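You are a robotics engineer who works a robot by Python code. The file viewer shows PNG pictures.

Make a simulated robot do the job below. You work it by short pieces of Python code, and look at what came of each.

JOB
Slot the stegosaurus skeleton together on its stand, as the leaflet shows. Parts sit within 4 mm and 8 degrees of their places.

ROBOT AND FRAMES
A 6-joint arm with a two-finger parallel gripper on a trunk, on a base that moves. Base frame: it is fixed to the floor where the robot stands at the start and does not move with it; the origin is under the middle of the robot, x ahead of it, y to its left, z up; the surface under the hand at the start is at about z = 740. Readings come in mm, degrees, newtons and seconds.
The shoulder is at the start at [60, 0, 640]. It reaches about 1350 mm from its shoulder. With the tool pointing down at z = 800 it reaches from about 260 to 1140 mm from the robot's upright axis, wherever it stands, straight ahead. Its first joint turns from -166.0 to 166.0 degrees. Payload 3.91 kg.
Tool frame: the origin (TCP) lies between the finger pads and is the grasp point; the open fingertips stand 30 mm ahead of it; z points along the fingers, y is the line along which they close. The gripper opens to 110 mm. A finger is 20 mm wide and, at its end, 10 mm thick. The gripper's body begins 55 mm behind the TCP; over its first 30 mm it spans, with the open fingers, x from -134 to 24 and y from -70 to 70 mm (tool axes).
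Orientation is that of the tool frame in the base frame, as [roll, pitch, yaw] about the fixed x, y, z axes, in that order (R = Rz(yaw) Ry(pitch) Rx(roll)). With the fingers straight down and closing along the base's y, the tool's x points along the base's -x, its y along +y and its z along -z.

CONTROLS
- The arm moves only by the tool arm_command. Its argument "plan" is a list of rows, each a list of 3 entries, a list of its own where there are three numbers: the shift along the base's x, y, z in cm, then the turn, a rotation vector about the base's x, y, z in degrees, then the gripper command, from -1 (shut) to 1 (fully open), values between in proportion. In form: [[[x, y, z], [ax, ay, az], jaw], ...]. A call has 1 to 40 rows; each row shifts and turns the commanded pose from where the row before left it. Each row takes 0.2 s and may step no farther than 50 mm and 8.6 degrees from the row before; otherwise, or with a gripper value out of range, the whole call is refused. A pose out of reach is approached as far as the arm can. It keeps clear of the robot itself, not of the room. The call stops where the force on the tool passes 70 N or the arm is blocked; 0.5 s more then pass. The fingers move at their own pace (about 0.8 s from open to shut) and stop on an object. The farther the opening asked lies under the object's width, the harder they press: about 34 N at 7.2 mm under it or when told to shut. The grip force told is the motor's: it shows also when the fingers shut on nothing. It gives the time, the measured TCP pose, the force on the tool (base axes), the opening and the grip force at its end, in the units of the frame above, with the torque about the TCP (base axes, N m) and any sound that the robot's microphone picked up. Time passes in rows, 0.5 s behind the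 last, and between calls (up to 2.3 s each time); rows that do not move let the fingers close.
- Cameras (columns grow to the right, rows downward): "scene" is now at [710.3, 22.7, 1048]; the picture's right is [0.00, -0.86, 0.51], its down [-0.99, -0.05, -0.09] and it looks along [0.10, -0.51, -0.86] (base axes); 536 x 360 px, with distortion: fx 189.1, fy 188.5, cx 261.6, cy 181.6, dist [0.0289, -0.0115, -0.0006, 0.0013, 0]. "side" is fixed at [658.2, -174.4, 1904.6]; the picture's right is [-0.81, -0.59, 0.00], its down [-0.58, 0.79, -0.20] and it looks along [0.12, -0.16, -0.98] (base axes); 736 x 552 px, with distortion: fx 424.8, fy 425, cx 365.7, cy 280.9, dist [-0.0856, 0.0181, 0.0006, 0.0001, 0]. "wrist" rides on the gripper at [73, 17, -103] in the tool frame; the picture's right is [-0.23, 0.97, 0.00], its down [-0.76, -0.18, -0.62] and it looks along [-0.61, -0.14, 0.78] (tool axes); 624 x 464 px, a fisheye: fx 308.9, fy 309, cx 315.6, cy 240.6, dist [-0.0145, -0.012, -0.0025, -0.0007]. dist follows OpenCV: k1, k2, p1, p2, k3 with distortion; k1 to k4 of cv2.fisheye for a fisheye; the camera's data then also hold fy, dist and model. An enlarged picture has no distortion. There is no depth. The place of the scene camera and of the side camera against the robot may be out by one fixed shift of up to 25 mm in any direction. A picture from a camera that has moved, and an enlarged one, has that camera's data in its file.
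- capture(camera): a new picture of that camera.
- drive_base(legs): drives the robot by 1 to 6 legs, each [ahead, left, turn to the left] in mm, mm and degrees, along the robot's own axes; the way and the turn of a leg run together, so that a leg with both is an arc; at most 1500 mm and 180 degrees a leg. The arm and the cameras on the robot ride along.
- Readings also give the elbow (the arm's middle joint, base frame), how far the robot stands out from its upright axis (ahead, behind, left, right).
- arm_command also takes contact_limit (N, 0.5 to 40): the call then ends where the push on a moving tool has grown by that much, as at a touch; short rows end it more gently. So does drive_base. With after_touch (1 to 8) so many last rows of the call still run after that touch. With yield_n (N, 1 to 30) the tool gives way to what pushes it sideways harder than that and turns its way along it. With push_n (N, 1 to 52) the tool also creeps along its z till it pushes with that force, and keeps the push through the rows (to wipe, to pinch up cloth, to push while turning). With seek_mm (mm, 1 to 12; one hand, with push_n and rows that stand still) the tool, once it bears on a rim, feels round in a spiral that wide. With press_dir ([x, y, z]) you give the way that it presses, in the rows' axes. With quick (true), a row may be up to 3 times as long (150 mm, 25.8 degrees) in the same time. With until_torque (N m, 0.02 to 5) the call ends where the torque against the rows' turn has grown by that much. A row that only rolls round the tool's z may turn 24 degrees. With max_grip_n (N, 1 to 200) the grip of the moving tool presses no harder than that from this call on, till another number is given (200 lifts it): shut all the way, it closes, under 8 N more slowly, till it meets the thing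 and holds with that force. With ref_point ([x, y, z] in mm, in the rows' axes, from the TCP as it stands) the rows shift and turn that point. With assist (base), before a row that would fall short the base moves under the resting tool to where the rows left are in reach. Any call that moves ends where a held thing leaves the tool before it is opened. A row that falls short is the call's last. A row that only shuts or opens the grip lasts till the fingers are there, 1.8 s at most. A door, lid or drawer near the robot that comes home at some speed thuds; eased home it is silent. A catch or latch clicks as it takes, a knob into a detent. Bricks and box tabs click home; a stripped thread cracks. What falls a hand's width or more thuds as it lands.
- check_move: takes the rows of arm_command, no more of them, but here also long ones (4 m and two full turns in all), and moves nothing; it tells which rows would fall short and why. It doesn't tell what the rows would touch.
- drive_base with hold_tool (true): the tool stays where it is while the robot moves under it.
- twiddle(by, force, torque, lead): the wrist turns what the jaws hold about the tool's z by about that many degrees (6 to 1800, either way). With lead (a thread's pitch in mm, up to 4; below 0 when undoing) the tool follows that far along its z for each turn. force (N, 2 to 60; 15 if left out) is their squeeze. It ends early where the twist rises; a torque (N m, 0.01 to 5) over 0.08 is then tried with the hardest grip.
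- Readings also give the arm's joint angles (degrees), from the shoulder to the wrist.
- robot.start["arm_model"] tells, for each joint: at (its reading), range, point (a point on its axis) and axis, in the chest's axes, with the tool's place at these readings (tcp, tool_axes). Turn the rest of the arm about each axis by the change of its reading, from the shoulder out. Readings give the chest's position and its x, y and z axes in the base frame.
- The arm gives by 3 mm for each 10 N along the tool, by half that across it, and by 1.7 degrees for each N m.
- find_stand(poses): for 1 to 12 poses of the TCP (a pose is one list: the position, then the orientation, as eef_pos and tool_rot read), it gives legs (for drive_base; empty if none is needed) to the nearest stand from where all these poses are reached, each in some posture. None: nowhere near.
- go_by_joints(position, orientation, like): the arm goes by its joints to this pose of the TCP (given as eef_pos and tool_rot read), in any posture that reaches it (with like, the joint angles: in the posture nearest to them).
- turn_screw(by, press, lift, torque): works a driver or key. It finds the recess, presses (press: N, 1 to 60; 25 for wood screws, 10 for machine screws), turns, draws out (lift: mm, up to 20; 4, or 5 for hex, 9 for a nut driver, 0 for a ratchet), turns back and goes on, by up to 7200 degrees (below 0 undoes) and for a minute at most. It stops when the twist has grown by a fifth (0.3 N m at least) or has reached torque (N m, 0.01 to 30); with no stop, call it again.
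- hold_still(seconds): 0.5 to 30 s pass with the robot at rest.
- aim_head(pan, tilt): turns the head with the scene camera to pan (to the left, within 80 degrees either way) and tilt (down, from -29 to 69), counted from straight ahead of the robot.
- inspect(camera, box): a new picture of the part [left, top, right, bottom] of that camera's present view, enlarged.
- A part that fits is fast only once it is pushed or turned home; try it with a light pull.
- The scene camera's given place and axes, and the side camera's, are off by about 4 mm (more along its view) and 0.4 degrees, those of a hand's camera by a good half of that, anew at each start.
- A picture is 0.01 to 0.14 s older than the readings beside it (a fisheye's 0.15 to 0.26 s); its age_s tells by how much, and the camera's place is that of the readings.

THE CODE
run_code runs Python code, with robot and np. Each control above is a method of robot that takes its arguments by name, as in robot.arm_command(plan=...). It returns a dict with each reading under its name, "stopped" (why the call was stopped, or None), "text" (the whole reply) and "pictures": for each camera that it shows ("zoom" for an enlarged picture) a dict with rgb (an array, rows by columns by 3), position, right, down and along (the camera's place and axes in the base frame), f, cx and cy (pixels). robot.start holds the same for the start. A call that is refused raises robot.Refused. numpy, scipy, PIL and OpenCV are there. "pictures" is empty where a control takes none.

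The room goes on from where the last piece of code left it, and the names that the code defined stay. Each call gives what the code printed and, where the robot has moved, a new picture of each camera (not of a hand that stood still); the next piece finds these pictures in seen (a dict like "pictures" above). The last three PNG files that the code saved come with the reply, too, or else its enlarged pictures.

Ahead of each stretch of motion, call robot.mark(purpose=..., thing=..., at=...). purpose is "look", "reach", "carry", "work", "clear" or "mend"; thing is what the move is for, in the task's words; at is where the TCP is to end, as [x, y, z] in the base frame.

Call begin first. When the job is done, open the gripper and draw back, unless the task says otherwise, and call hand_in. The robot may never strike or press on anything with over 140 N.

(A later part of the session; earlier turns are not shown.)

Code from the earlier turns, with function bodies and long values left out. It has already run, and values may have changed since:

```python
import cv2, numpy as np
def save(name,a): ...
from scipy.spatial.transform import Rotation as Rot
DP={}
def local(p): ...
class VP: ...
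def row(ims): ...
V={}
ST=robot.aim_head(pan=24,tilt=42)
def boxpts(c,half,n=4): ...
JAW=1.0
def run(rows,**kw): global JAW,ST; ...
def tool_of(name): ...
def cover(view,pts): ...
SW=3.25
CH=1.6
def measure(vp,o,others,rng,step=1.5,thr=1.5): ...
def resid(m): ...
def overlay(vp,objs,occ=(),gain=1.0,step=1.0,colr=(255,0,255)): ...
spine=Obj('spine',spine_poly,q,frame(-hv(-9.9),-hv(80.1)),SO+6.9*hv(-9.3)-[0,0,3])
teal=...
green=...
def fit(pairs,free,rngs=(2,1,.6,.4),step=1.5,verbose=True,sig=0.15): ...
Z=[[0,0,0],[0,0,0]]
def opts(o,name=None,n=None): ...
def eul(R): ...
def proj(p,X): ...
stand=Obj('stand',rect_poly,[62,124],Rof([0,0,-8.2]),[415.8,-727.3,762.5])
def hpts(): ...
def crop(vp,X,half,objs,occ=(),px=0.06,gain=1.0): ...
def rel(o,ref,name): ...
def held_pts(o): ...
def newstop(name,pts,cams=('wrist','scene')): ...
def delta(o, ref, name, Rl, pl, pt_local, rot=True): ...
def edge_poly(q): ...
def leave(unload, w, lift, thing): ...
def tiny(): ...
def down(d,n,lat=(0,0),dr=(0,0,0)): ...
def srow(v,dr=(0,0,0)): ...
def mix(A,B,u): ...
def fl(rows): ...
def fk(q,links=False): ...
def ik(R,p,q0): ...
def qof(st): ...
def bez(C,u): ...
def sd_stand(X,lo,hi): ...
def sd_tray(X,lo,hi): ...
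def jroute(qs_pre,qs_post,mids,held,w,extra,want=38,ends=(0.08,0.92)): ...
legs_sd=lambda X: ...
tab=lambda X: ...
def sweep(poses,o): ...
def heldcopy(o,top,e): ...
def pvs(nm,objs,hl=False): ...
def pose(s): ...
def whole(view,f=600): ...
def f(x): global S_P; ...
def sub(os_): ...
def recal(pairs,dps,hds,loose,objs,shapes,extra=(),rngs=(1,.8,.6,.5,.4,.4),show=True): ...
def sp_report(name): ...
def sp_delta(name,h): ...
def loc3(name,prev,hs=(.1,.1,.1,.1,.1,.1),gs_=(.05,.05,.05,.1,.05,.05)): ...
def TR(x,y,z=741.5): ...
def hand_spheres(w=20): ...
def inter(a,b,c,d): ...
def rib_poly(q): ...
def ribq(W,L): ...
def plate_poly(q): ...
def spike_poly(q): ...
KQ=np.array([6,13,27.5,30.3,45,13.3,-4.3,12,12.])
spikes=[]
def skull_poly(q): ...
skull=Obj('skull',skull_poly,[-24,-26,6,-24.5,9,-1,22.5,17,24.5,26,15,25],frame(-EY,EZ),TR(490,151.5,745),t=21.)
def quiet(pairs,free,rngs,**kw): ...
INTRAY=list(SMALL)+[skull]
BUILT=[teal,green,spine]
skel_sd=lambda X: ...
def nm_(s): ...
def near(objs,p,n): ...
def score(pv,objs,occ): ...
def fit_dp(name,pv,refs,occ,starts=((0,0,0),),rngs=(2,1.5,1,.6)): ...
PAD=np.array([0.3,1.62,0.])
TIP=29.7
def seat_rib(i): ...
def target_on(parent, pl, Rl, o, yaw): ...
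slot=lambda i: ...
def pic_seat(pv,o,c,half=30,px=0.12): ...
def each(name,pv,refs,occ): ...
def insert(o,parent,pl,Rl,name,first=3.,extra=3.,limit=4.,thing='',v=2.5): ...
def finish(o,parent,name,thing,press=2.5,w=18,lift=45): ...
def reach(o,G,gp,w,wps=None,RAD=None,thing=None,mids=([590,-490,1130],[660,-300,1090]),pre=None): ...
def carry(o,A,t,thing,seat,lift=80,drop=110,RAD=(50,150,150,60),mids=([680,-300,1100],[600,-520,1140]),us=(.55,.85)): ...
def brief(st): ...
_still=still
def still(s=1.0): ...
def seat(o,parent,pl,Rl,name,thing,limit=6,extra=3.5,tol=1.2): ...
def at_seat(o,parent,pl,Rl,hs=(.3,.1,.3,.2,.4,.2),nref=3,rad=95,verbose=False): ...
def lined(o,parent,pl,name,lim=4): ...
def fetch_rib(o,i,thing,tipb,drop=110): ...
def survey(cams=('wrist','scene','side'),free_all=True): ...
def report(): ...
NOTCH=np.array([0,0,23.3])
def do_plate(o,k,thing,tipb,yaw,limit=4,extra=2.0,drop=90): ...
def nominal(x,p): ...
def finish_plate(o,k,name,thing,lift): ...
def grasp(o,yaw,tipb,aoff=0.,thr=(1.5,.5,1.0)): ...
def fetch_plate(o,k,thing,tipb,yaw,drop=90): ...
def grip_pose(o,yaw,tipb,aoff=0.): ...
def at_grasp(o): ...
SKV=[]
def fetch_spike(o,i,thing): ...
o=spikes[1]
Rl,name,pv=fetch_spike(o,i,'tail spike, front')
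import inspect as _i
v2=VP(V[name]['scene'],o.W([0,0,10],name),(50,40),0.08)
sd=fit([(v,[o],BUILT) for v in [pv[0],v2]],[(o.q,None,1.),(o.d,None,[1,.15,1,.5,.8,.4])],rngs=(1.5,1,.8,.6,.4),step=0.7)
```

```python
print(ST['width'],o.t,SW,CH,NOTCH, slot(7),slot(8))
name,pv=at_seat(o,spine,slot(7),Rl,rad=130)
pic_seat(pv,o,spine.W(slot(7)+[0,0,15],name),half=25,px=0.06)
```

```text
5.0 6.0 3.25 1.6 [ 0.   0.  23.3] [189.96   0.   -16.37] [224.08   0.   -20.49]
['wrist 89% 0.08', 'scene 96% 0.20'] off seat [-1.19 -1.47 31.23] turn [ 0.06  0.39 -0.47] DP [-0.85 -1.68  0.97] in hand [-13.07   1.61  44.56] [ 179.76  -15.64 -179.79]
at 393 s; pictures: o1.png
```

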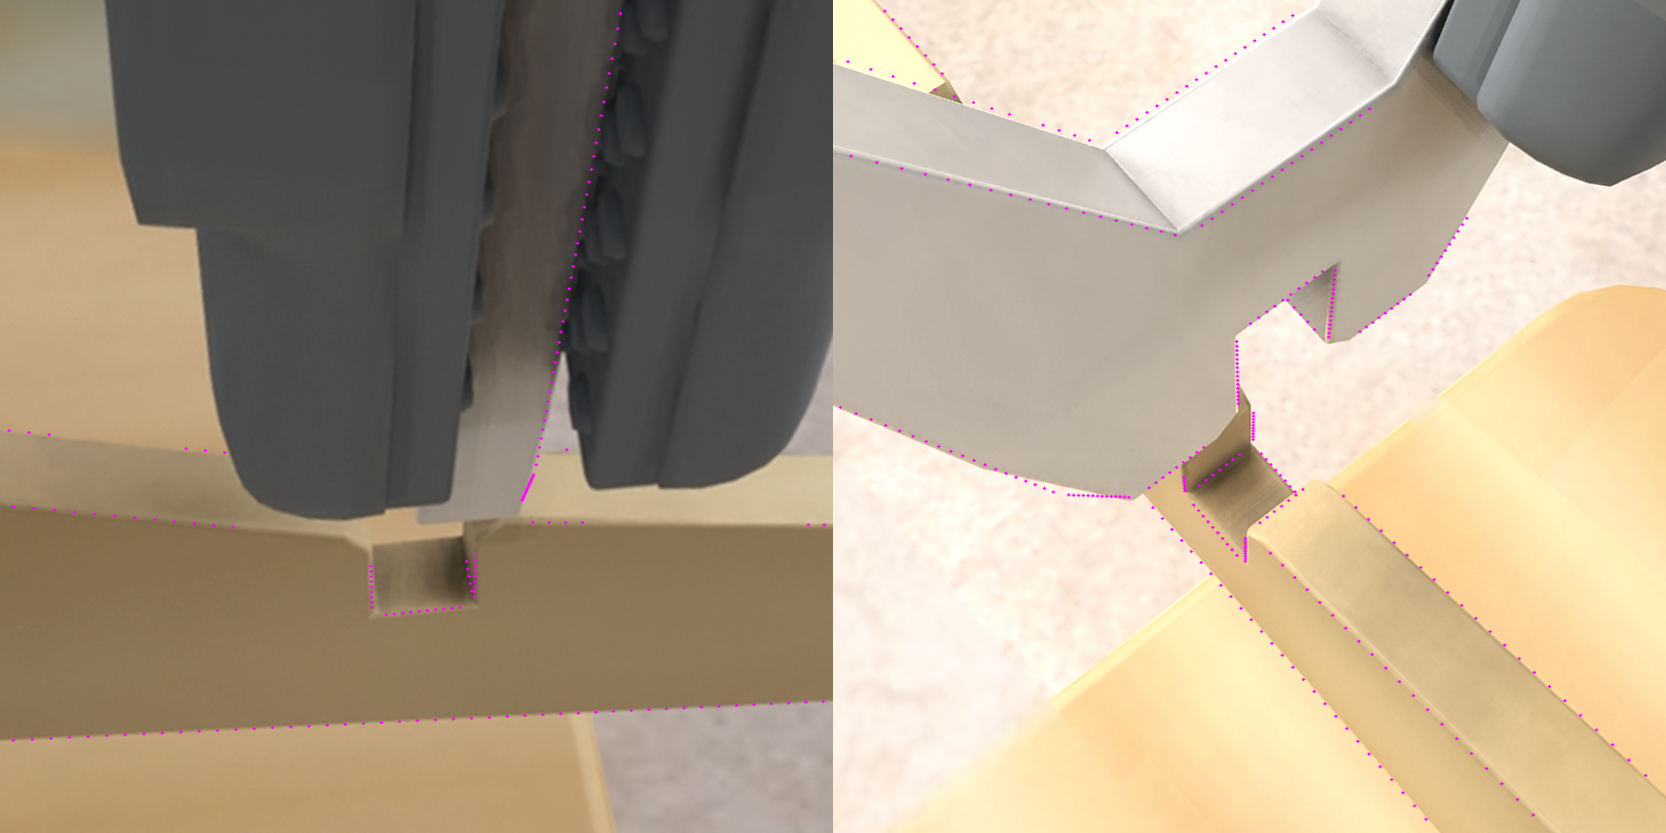

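```python
def to_mouth(o,pl,Rl,name,h,thing,n=3):
    dp,dr=delta(o,spine,name,Rl,pl+np.array([0,0,h]),np.zeros(3)); dr=dr*(np.abs(dr)>0.6)
    if not np.any(dr): dp,_=delta(o,spine,name,Rl,pl+np.array([0,0,h]),np.zeros(3),rot=False)
    robot.mark(purpose='carry',thing=thing,at=[float(a) for a in np.array(ST['eef_pos'])+dp-[0,0,h]])
    print(dp,dr); run(down(-dp[2],n,dp,dr)); still()
to_mouth(o,slot(7),Rl,name,21.8,'tail spike')
name,pv=at_seat(o,spine,slot(7),Rl,rad=130)
pic_seat(pv,o,spine.W(slot(7)+[0,0,15],name),half=25,px=0.06)
```

```text
[ 1.36  1.3  -9.43] [-0. -0.  0.]
t 394.2 [364.8, -928.9, 916.2] [179.9, 15.4, 171.5] F [-0.2, -0.2, -1.2] w 5.0 g 33.8  []
t 395.2 [364.8, -928.8, 916.2] [179.9, 15.4, 171.5] F [-0.2, -0.2, -0.8] w 5.0 g 33.5  ['mean force: [-0.06, -0.26, 0.14]']
['wrist 88% 0.07', 'scene 97% 1.19'] off seat [ 0.86 -0.   22.9 ] turn [ 0.05  0.45 -0.53] DP [-1.7  -1.58  0.58] in hand [-12.98   1.6   44.54] [ 179.73  -15.68 -179.78]
at 395 s; pictures: scene, wrist, side, o1.png
```

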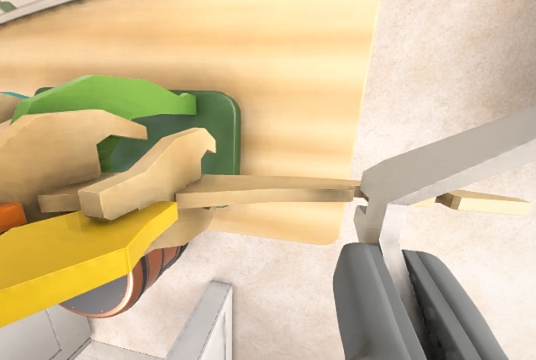

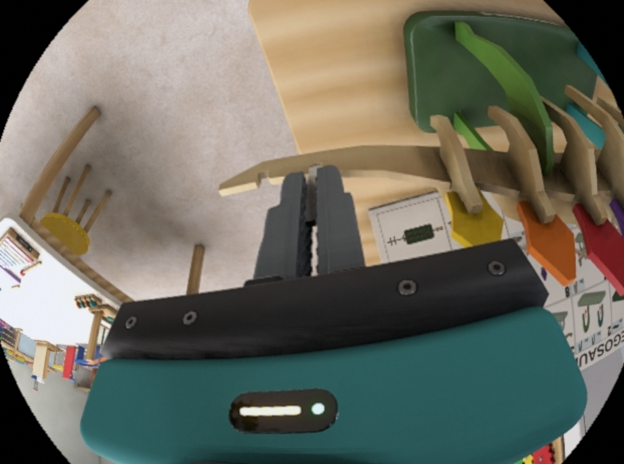

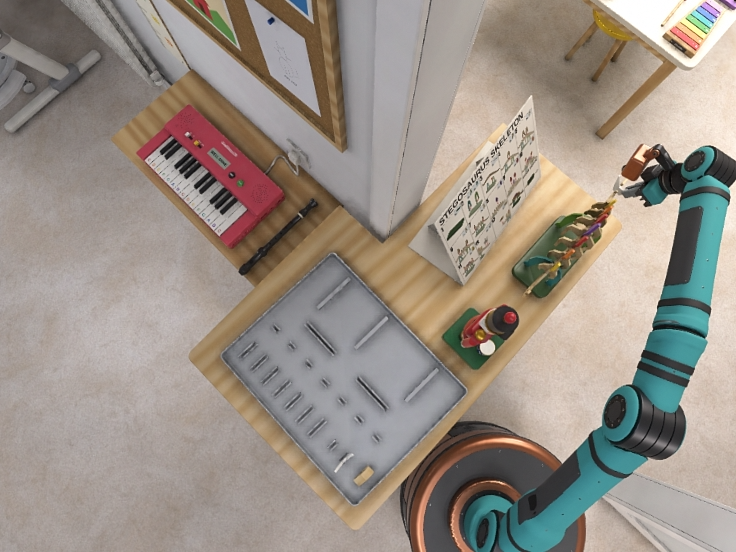

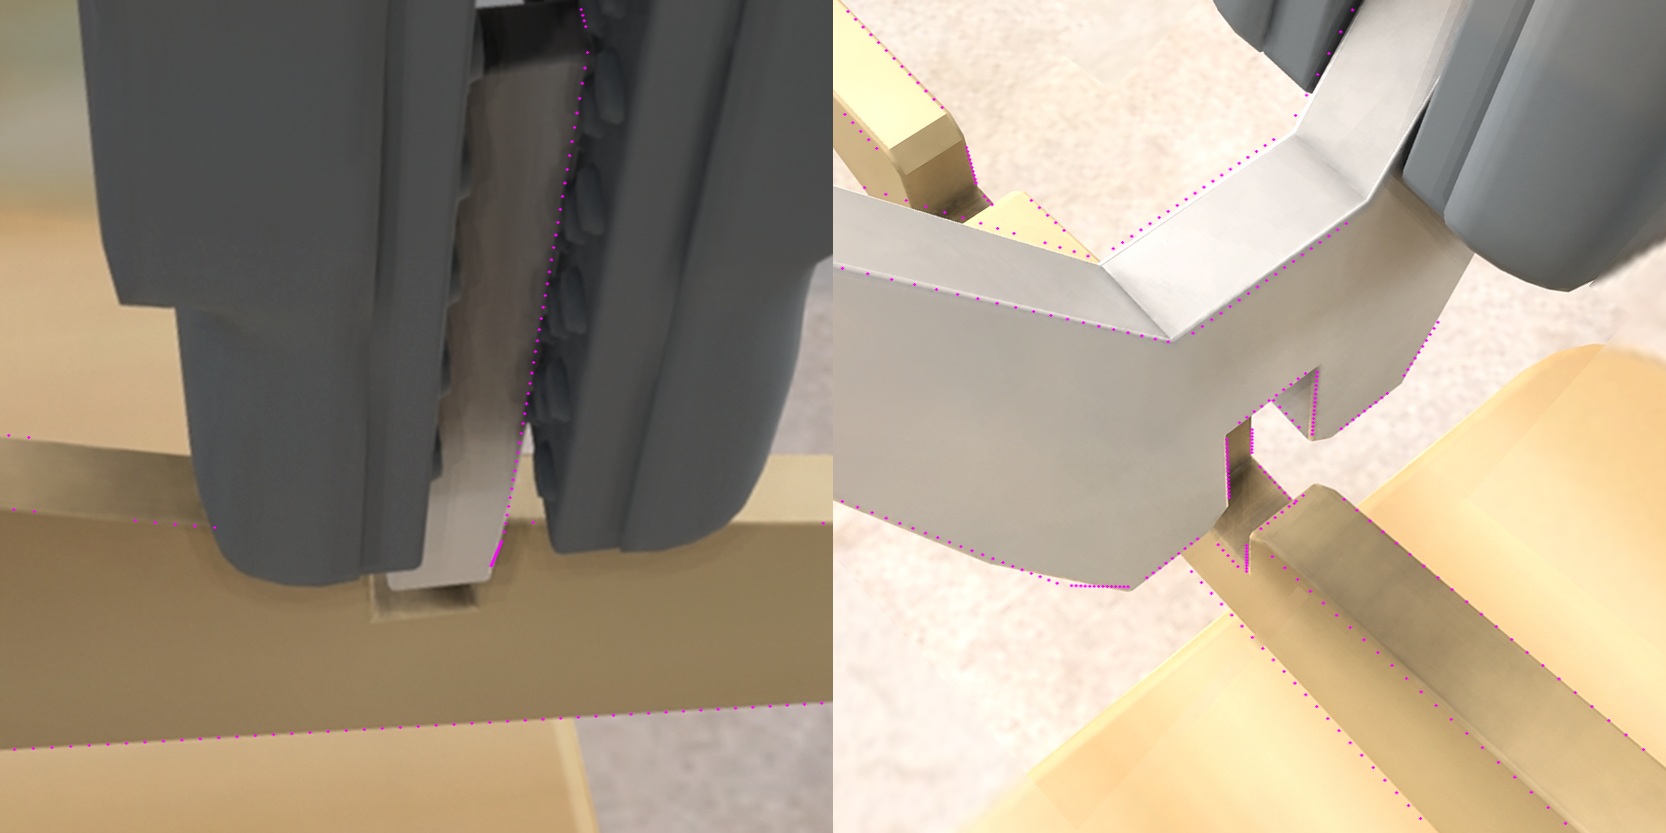

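```python
print([(v.view.cam,v.__dict__.get('px'),np.shape(v.__dict__.get('img',0))) for v in pv], list(pv[1].__dict__.keys()))
```

```text
[('wrist', None, ()), ('scene', None, ())] ['view', 'Q', 'W', 'H', 'f', 'cx', 'cy', 'rgb', 'ok', 'ok2', 'fl']
at 395 s; pictures: none, as the robot has not moved
```

```python
print([(v.W,v.H,round(v.f)) for v in pv])
def narrow(name,cs,half=38,px=0.1):
    out=[]
    for cam in ('wrist','scene'):
        v=V[name][cam]; R,P=v.pose()
        for c in cs:
            loc=(np.array([c],float)-P)@R; uv=proj(local(v.base),loc)[0]; H,W=v.base['rgb'].shape[:2]
            if loc[0,2]>0 and 0<uv[0]<W and 0<uv[1]<H: out.append(VP(v,c,half,px*(1.2 if cam=='wrist' else 1)))
    return out
def refine(o,pl,Rl,name,cs,hs=(.3,.1,.3,.2,.4,.2),nref=4,rngs=(1.5,1,.8,.6,.4,.4),half=38):
    pv=narrow(name,cs,half); c=spine.W(pl); others=near([b for b in BUILT if b is not spine],c,nref); refs=[spine]+others; occ=[b for b in BUILT if b not in refs]
    mine=[] if o is None else [o]
    prs=[(v,refs+mine,occ) for v in pv]
    fit(prs,[(DP[name],None,[2,2,2,.12,.12,.12],np.r_[DP[name][:3],0,0,0]),(spine.d,None,[.05,.05,.03,.15,.03,.03])]+[(x.d,None,hs) for x in mine]+[(x.d,None,[.08,.08,.08,.15,.1,.1] if x in (teal,green) else [.15,.15,.1,.6,.6,.6]) for x in others],rngs=rngs,step=1.,verbose=False)
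    for x in refs+mine: x.bake()
    q=[]
    for v in pv:
        ms=[m for x in refs+mine for m in [measure(v,x,refs+mine+occ,0.4)] if m is not None and len(m['S'])]
        if ms: q.append('%s %d/%d %.2f'%(v.view.cam,sum(len(m['S']) for m in ms),sum(m['tot'] for m in ms),np.median(np.abs(np.concatenate([resid(m) for m in ms])))))
    print(q)
    if o is not None:
        R,p=rel(o,spine,name); A=spine.pose()[0]
        print('off seat',stand.R.T@A@(p-pl),'turn',stand.R.T@A@np.degrees(Rot.from_matrix(R@Rl.T).as_rotvec()),'DP',DP[name],'in hand',o.p,eul(o.R))
    return pv
cs7=[spine.W(slot(7)+[10,0,10]),spine.W(slot(7)+[-55,0,0]),spine.W(slot(6)+[0,0,10])]
pv2=refine(o,slot(7),Rl,name,cs7)
pic_seat(pv,o,spine.W(slot(7)+[0,0,15],name),half=35,px=0.08)
```

```text
[(1900, 1067, 1569), (975, 1900, 21)]
['wrist 82/82 0.08', 'wrist 130/154 0.10', 'wrist 230/253 0.08', 'scene 161/162 0.07', 'scene 116/123 0.09', 'scene 268/286 0.06']
off seat [ 1.05 -0.01 22.61] turn [ 0.11  0.24 -0.45] DP [-1.62 -1.69  0.45  0.16 -0.03  0.05] in hand [-13.     1.61  44.69] [ 179.72  -15.56 -179.79]
at 395 s; pictures: o1.png
```

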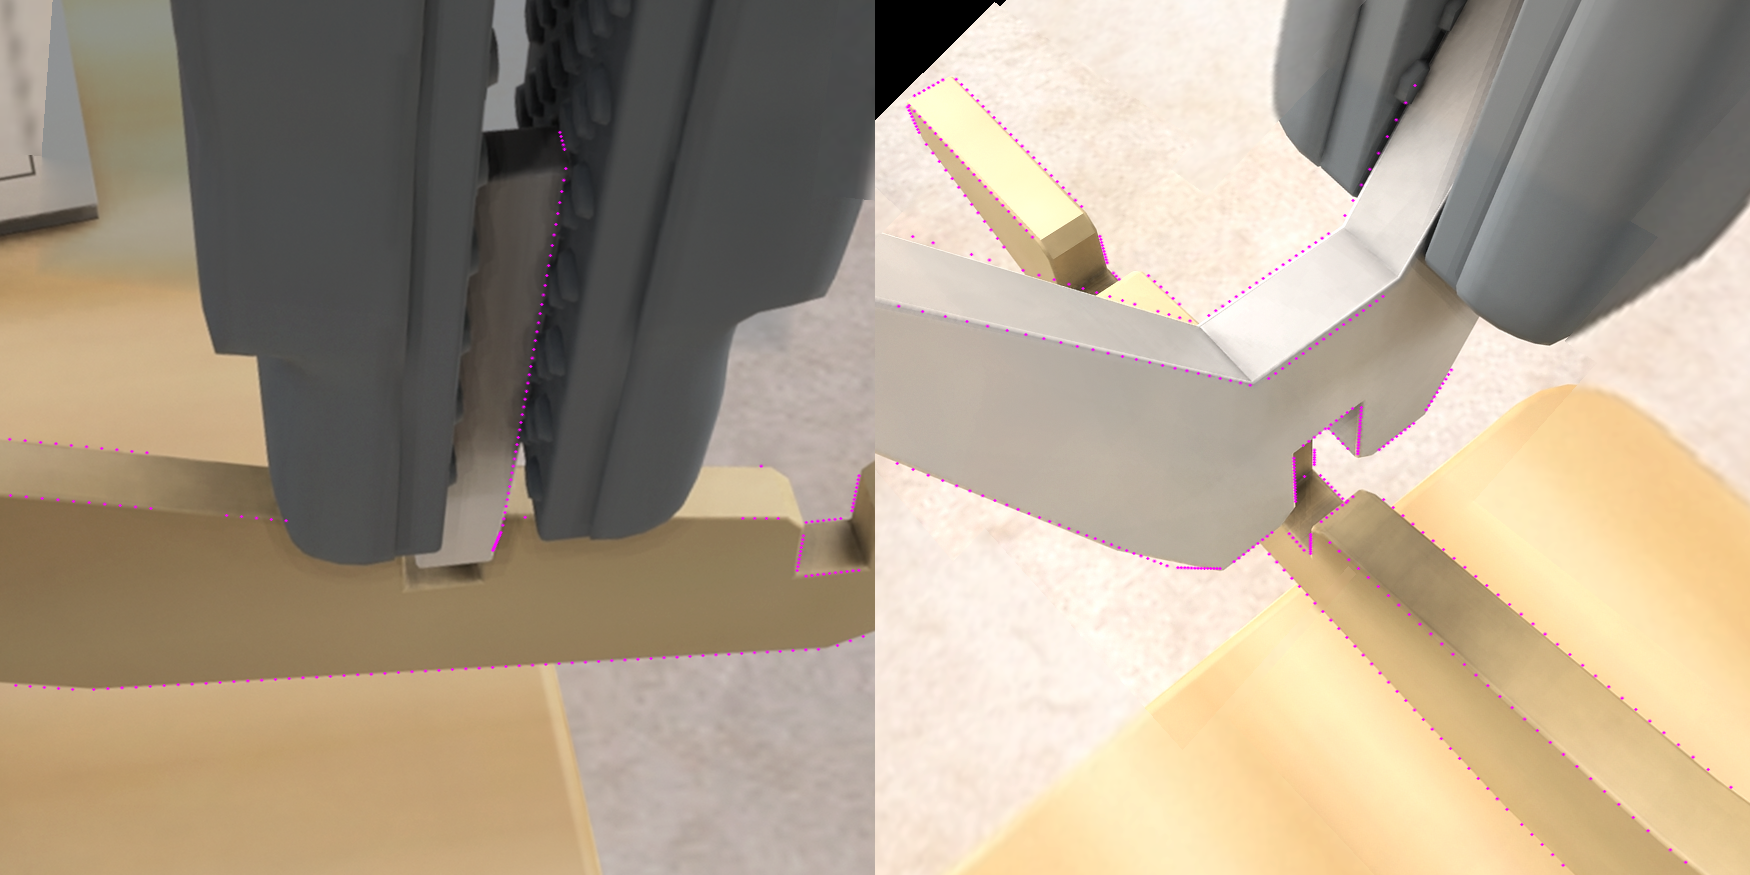

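```python
insert(o,spine,slot(7),Rl,name,first=2.5,extra=-1.0,limit=2,thing='tail spike'); _still(0.9)
def at_seat2(o,pl,Rl,cs,**kw):
    name=nm_('s'); P=np.concatenate([opts(x) for x in BUILT]); P=P[np.min([np.linalg.norm(P-c,axis=1) for c in cs],0)<45]
    newstop(name,np.r_[held_pts(o),P]); DP[name][:3]=DP[at_seat2.last][:3] if at_seat2.last else 0
    pv=narrow(name,cs); refs=[spine]+near([b for b in BUILT if b is not spine],spine.W(pl),4); Rt=tool_of(name)[0]
    fit([(v,[o],BUILT) for v in pv],[(o.d,None,(.3,.1,.3,.2,.4,.2))],rngs=(1,.6,.4),verbose=False); o.bake()
    fit_dp(name,pv,refs,[b for b in BUILT if b not in refs]+[o],starts=(Rt[:,0]*0,Rt[:,1]*1.5,-Rt[:,1]*1.5,Rt[:,0]*1.5,-Rt[:,0]*1.5))
    pv=refine(o,pl,Rl,name,cs,rngs=(.8,.6,.4,.4),**kw); at_seat2.last=name
    return name,pv
at_seat2.last=name
name,pv=at_seat2(o,slot(7),Rl,cs7)
def pic2(name,o,c,half=35,px=0.08): save('o1.png',row([crop(V[name][cam],c,(half,half),([o] if o is not None and o not in BUILT else [])+BUILT,px=px) for cam in ('wrist','scene')]))
pic2(name,o,spine.W(slot(7)+[0,0,8],name))
```

```text
t 397.8 [362.7, -928.1, 894.1] [179.9, 15.3, 172.0] F [0.4, 0.2, 0.5] w 5.0 g 33.9  []
needed 22.6 sank 22.1
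t 398.7 [362.6, -928.2, 894.0] [179.8, 15.3, 172.0] F [0.6, 0.0, -0.3] w 5.0 g 34.2  ['mean force: [0.08, -0.21, 0.7]']
['wrist 41/41 0.04', 'wrist 117/136 0.08', 'wrist 119/127 0.06', 'scene 125/127 0.08', 'scene 97/103 0.08', 'scene 184/192 0.07']
off seat [-0.05  0.1   0.54] turn [-0.12 -0.1   0.25] DP [ 1.1  -2.32  2.41 -0.21 -0.13  0.2 ] in hand [-13.05   1.6   44.7 ] [ 179.7   -15.48 -179.78]
at 399 s; pictures: scene, wrist, side, o1.png
```

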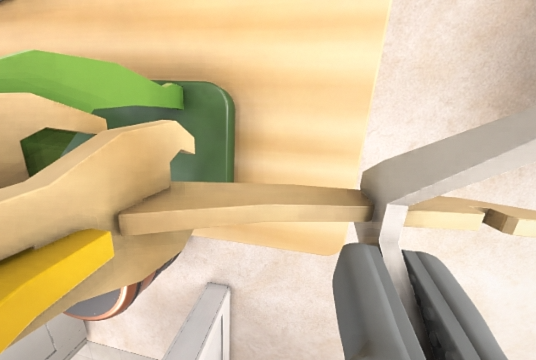

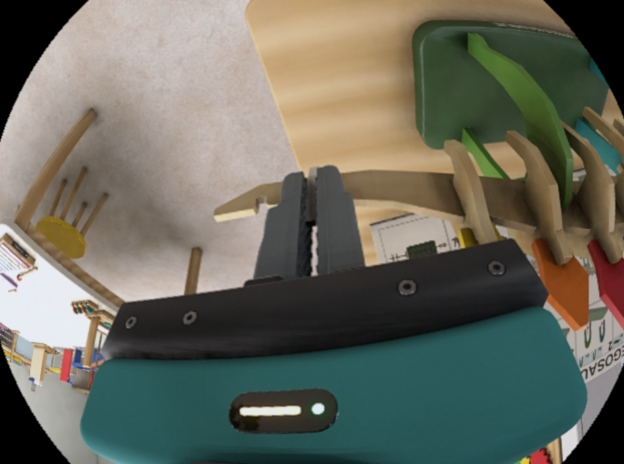

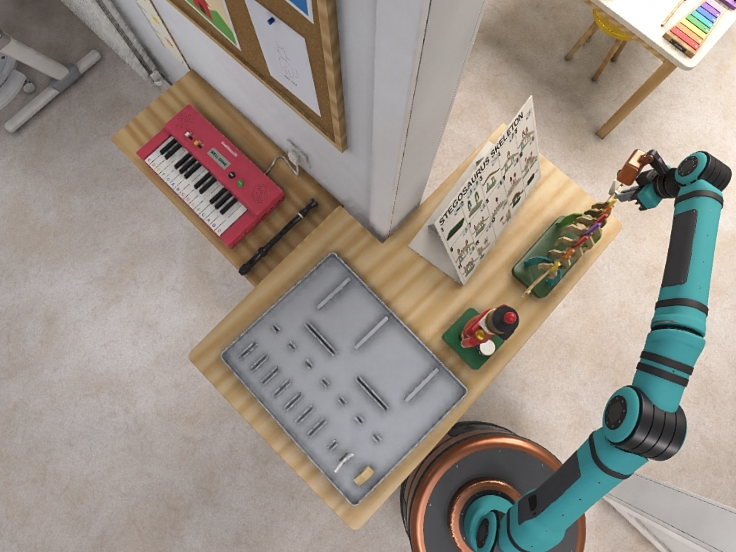

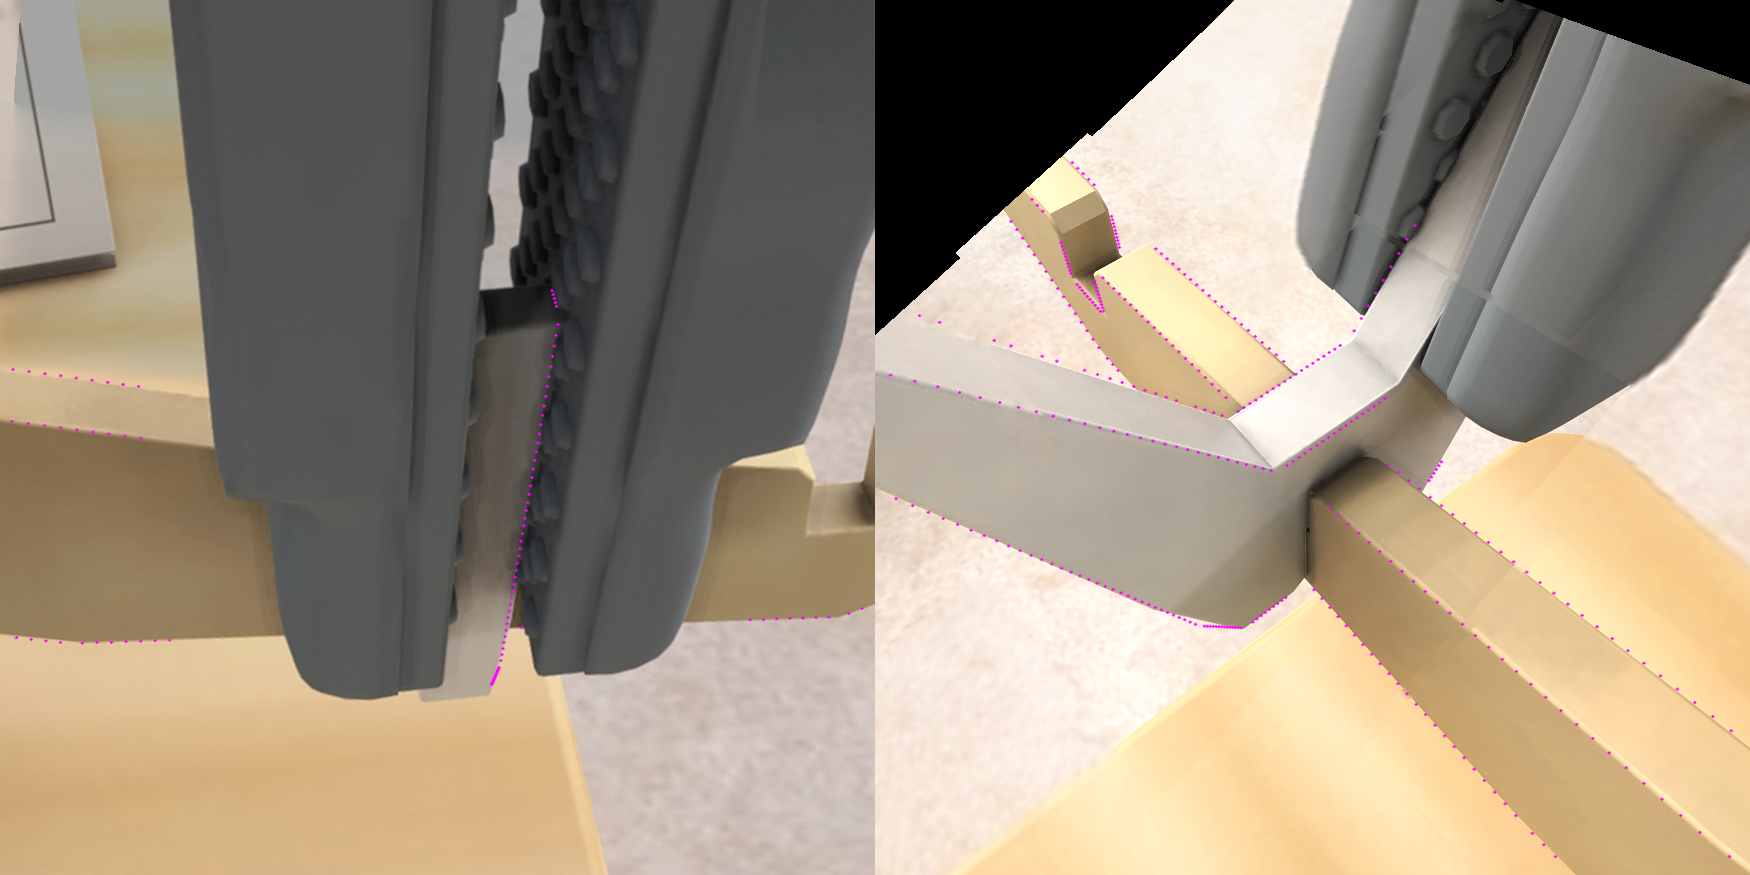

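```python
o.slot=7
finish(o,spine,name,'tail spike',press=0,w=20,lift=85); still()
name,pv=survey()
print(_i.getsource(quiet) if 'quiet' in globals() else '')
cs=[spine.W(slot(7)+[10,0,10]),spine.W(slot(7)+[-60,0,0]),spine.W(slot(5)+[0,0,10]),green.W([0,0,10])]
pvn=narrow(name,cs,half=42)
refs=[stand]+BUILT if hasattr(stand,'fn') else BUILT
fit_dp(name,pvn,[green,teal],[b for b in BUILT if b not in (green,teal)])
fit([(v,BUILT,[]) for v in pvn],[(DP[name],None,[2,2,2,.12,.12,.12],np.r_[DP[name][:3],0,0,0]),(spine.d,None,[.1,.1,.5,.3,.5,.2]),(o.d,None,[.3,.3,1,1,1,1])],rngs=(1.5,1,.6,.4),verbose=False)
print(DP[name],spine.d,o.d); report()
save('o1.png',row([crop(V[name][cam],spine.W(slot(7)+[-30,0,0],name),(80,70),BUILT,px=0.17) for cam in ('wrist','scene')]))
```

```text
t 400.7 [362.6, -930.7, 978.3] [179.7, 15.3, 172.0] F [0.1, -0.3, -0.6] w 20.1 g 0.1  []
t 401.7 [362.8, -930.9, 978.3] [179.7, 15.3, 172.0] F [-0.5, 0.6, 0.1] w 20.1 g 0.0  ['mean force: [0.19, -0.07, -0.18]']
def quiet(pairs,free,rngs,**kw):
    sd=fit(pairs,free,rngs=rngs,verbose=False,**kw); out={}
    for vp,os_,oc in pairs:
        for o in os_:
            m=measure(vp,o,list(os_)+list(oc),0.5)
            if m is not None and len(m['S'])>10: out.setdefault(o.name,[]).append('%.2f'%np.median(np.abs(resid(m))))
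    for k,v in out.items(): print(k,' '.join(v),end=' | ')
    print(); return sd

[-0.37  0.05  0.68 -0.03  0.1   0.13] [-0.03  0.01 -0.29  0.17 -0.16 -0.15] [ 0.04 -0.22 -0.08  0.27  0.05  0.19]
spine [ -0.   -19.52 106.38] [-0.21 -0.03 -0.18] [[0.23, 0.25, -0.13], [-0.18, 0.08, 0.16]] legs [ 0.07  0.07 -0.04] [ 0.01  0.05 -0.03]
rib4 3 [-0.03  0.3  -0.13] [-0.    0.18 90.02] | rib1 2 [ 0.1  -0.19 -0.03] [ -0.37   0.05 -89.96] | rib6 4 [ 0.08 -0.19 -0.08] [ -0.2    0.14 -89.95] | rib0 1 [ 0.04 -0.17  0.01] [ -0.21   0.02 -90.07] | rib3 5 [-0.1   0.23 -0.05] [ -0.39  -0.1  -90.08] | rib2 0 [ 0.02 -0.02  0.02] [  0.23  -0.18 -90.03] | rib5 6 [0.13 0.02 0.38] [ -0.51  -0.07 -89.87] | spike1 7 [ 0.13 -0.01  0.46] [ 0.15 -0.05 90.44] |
at 402 s; pictures: scene, wrist, side, o1.png
```

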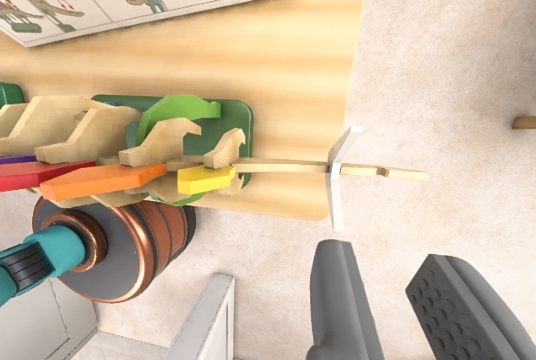

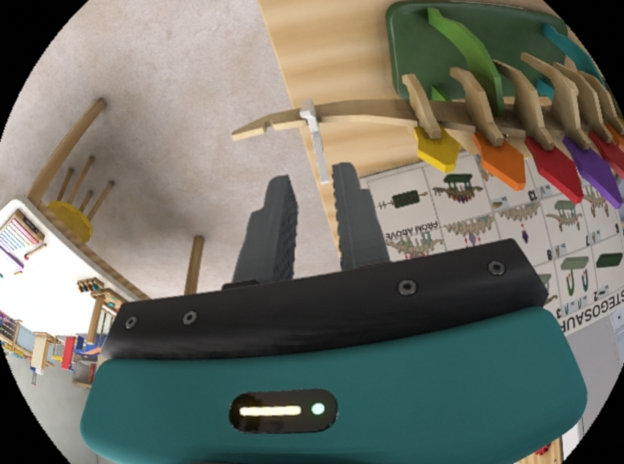

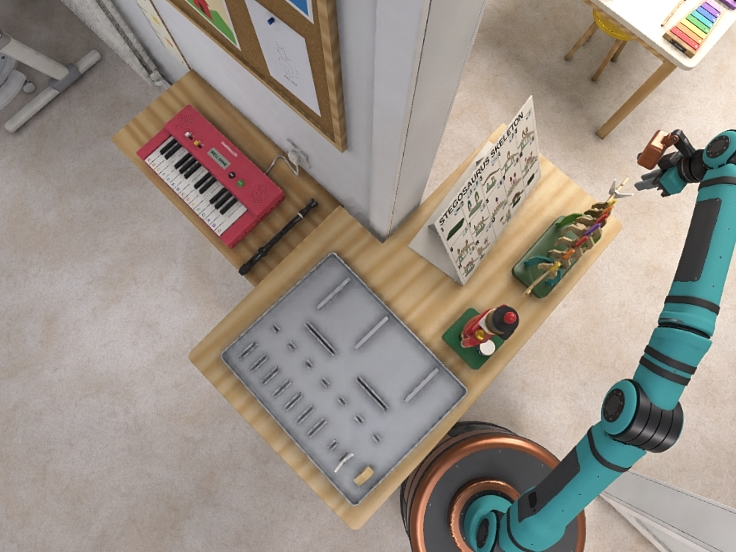

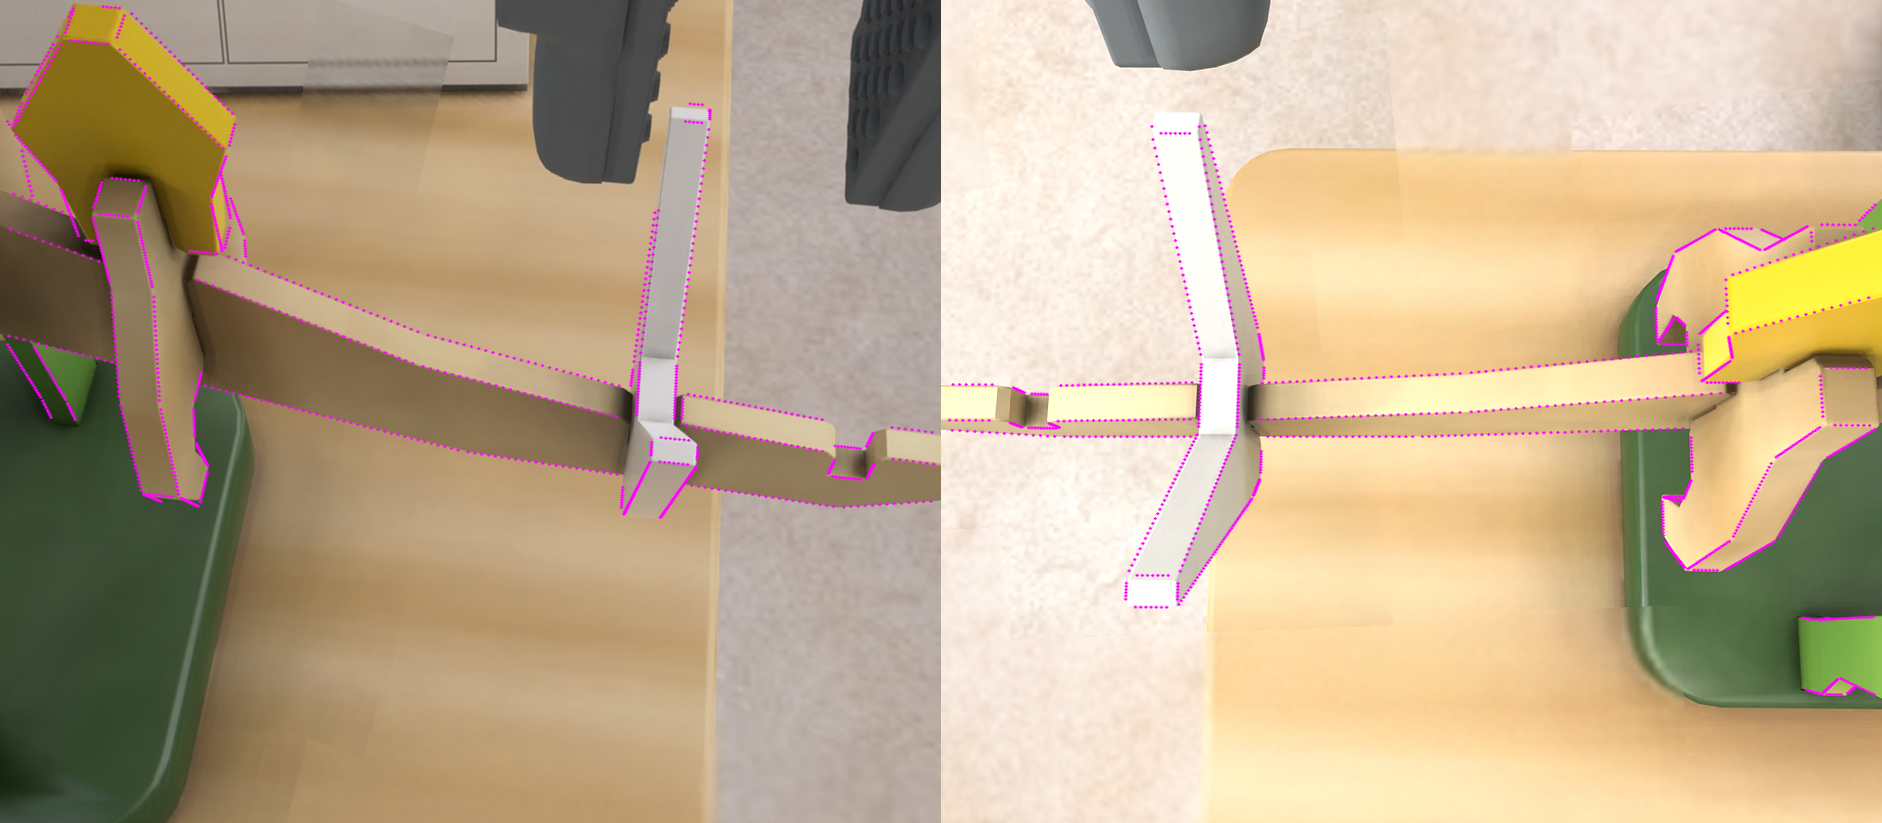

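```python
o=spikes[0]; print([x.name for x in INTRAY],o.p,eul(o.R),skull.p)
G,gp=grip_pose(o,80,12,-17); print(gp,eul(G))
reach(o,G,gp+[0,-1,0],22,thing='second tail spike',pre=np.array([0,0,75.]),mids=([560,-600,1130],[650,-320,1090]))
```

```text
['spike0', 'skull'] [570.92  59.15 754.54] [  -0.08   -0.11 -100.01] [508.73  64.04 746.22]
[573.64  83.52 795.26] [-179.91   15.11   80.01]
via [[579.0, -448.0, 1127.0], [650.0, -323.0, 1091.0]]
({'nut': (37, 15, 8), 'leaf': (154, 14, 3), 'door': (105, 15, 18)}, 1126, 32) tray (37, 'spike0') built (53, 'yellow4')
t 409.2 [574.5, 83.4, 794.0] [-179.4, 15.0, 80.4] F [0.6, 0.3, 1.0] w 22.4 g 0.0  []
t 410.1 [574.5, 83.5, 794.0] [-179.4, 15.0, 80.4] F [0.2, 0.3, -0.6] w 22.4 g 0.1  ['mean force: [0.01, -0.06, -0.12]']
at 410 s; pictures: scene, wrist, side
```

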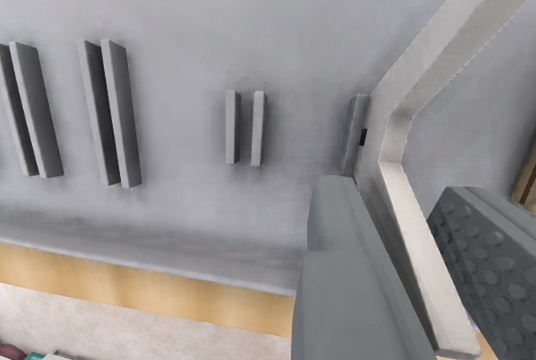

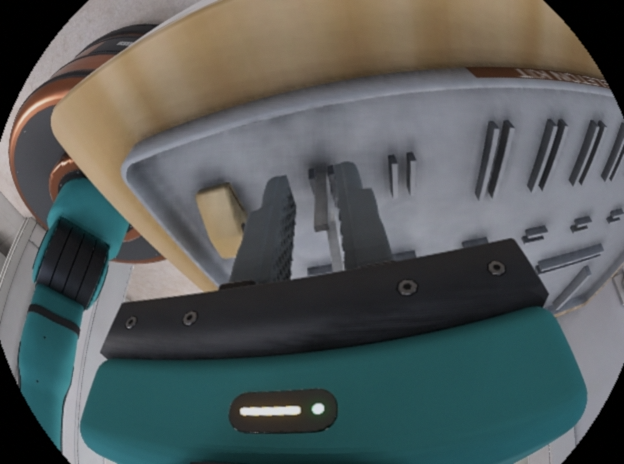

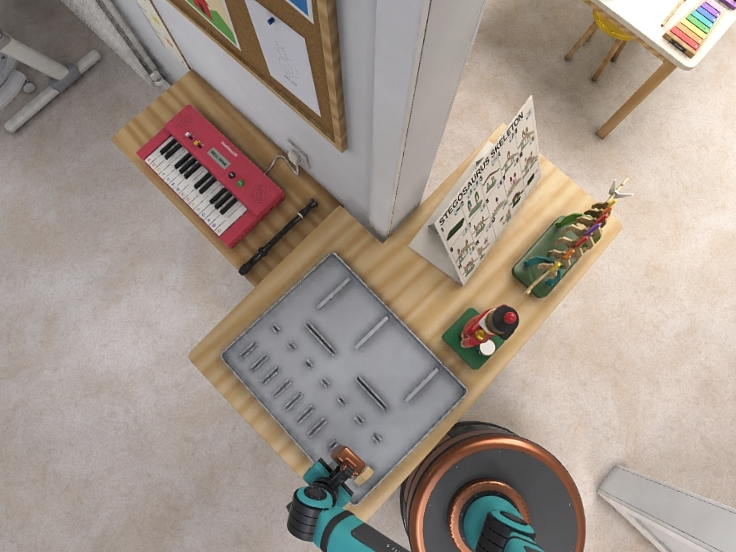

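```python
name=nm_('g'); P=opts(o); newstop(name,P)
sp=boxpts(skull.p+[0,0,12],[16,30,14],4)
for c in ('wrist','scene'): cover(V[name][c],sp)
SKV.append(name)
pv=narrow(name,[o.W([0,0,15])],half=48); y=tool_of(name)[0][:,1]
fit_dp(name,pv,[o],[],starts=(y*0,y*2,-y*2))
fit([(v,[o],[]) for v in pv],[(DP[name],None,[2,2,2,.12,.12,.12],np.r_[DP[name][:3],0,0,0]),(o.d,None,[.1,.1,.1,.7,.7,.5])],rngs=(.8,.6,.4))
o.bake()
Rt,pt=tool_of(name); G,gp=grip_pose(o,80,12,-17)
e=Rt.T@(gp-pt); dr=np.degrees(Rot.from_matrix(G@Rt.T).as_rotvec()); print('off (tool)',e,dr,'DP',DP[name],eul(o.R))
save('o1.png',row([overlay(v,[o]) for v in pv]))
```

```text
g68_/wr/spike0 n54/54 med0.05  g68_/sc/spike0 n60/60 med0.10
off (tool) [-3.3   2.98 -0.58] [-0.19 -0.21 -0.28] DP [-2.2   3.28 -0.38 -0.   -0.   -0.01] [ -0.28  -0.07 -99.95]
at 410 s; pictures: o1.png
```

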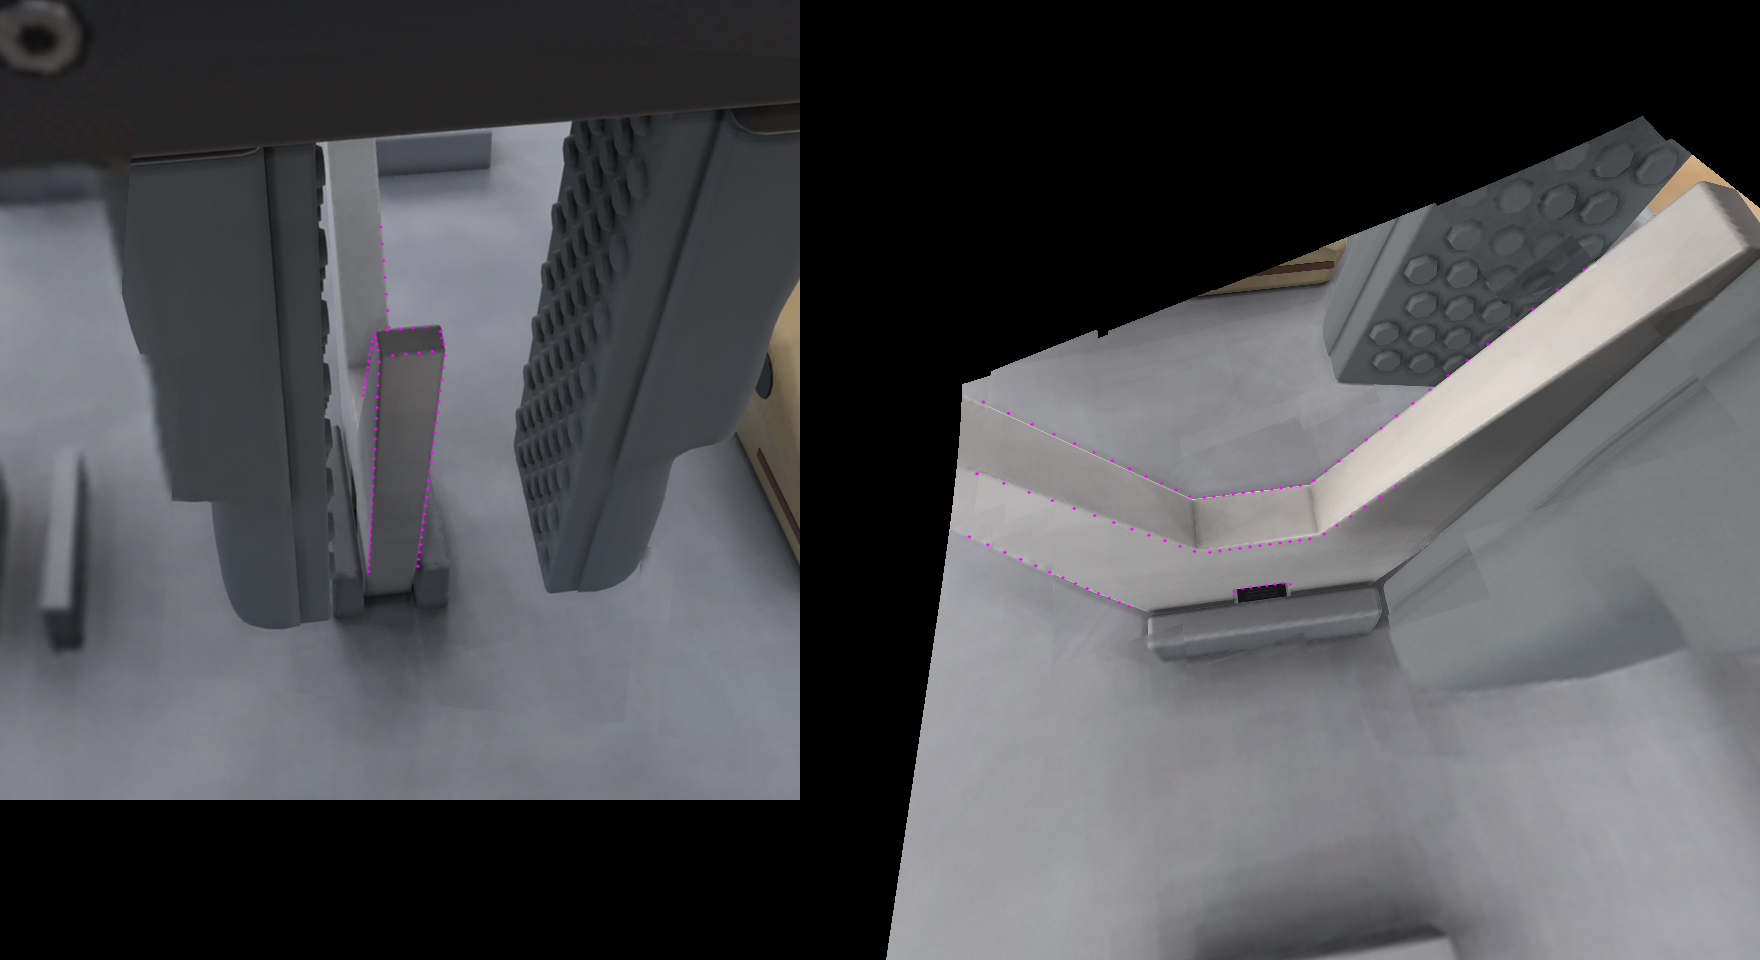

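```python
e=e*np.array([1,1,0]); robot.mark(purpose='reach',thing='second tail spike',at=[float(a) for a in np.array(ST['eef_pos'])+Rt@e])
run([[Rt@e/10,[0,0,0],JAW],Z+[JAW],Z+[-1]])
n2=nm_('h'); newstop(n2,opts(o)); DP[n2][:]=0
for c in ('wrist','scene'): cover(V[n2][c],sp)
Ro,po=o.pose(); A=G.T@Ro; t=Rt.T@(po-pt)-e; t[1]=PAD[1]
o.held=True; o.parent=None; o.R,o.p=A,t; o.d[:]=0; INTRAY.remove(o)
pv=narrow(n2,[o.W([0,0,15],n2)],half=48)
fit([(v,[o],[]) for v in pv],[(o.d,None,[1.5,.3,1.5,.3,.7,.3])],rngs=(2,1.5,1,.6,.4)); o.bake()
print('in hand',o.p,eul(o.R),'tips at b',(o.R.T@(PAD+[0,0,TIP]-o.p)))
save('o1.png',row([overlay(v,[o]) for v in pv]))
```

```text
t 411.1 [576.1, 80.0, 795.1] [-179.9, 14.9, 80.3] F [-0.1, -0.2, -0.4] w 5.2 g 34.0  ['mean force: [-0.11, 0.17, -0.11]']
h69_/wr/spike0 n19/19 med0.09  h69_/sc/spike0 n48/48 med0.07
in hand [-13.19   1.55  44.88] [-179.95  -14.84  179.97] tips at b [-16.93   0.09  11.22]
at 411 s; pictures: scene, wrist, side, o1.png
```

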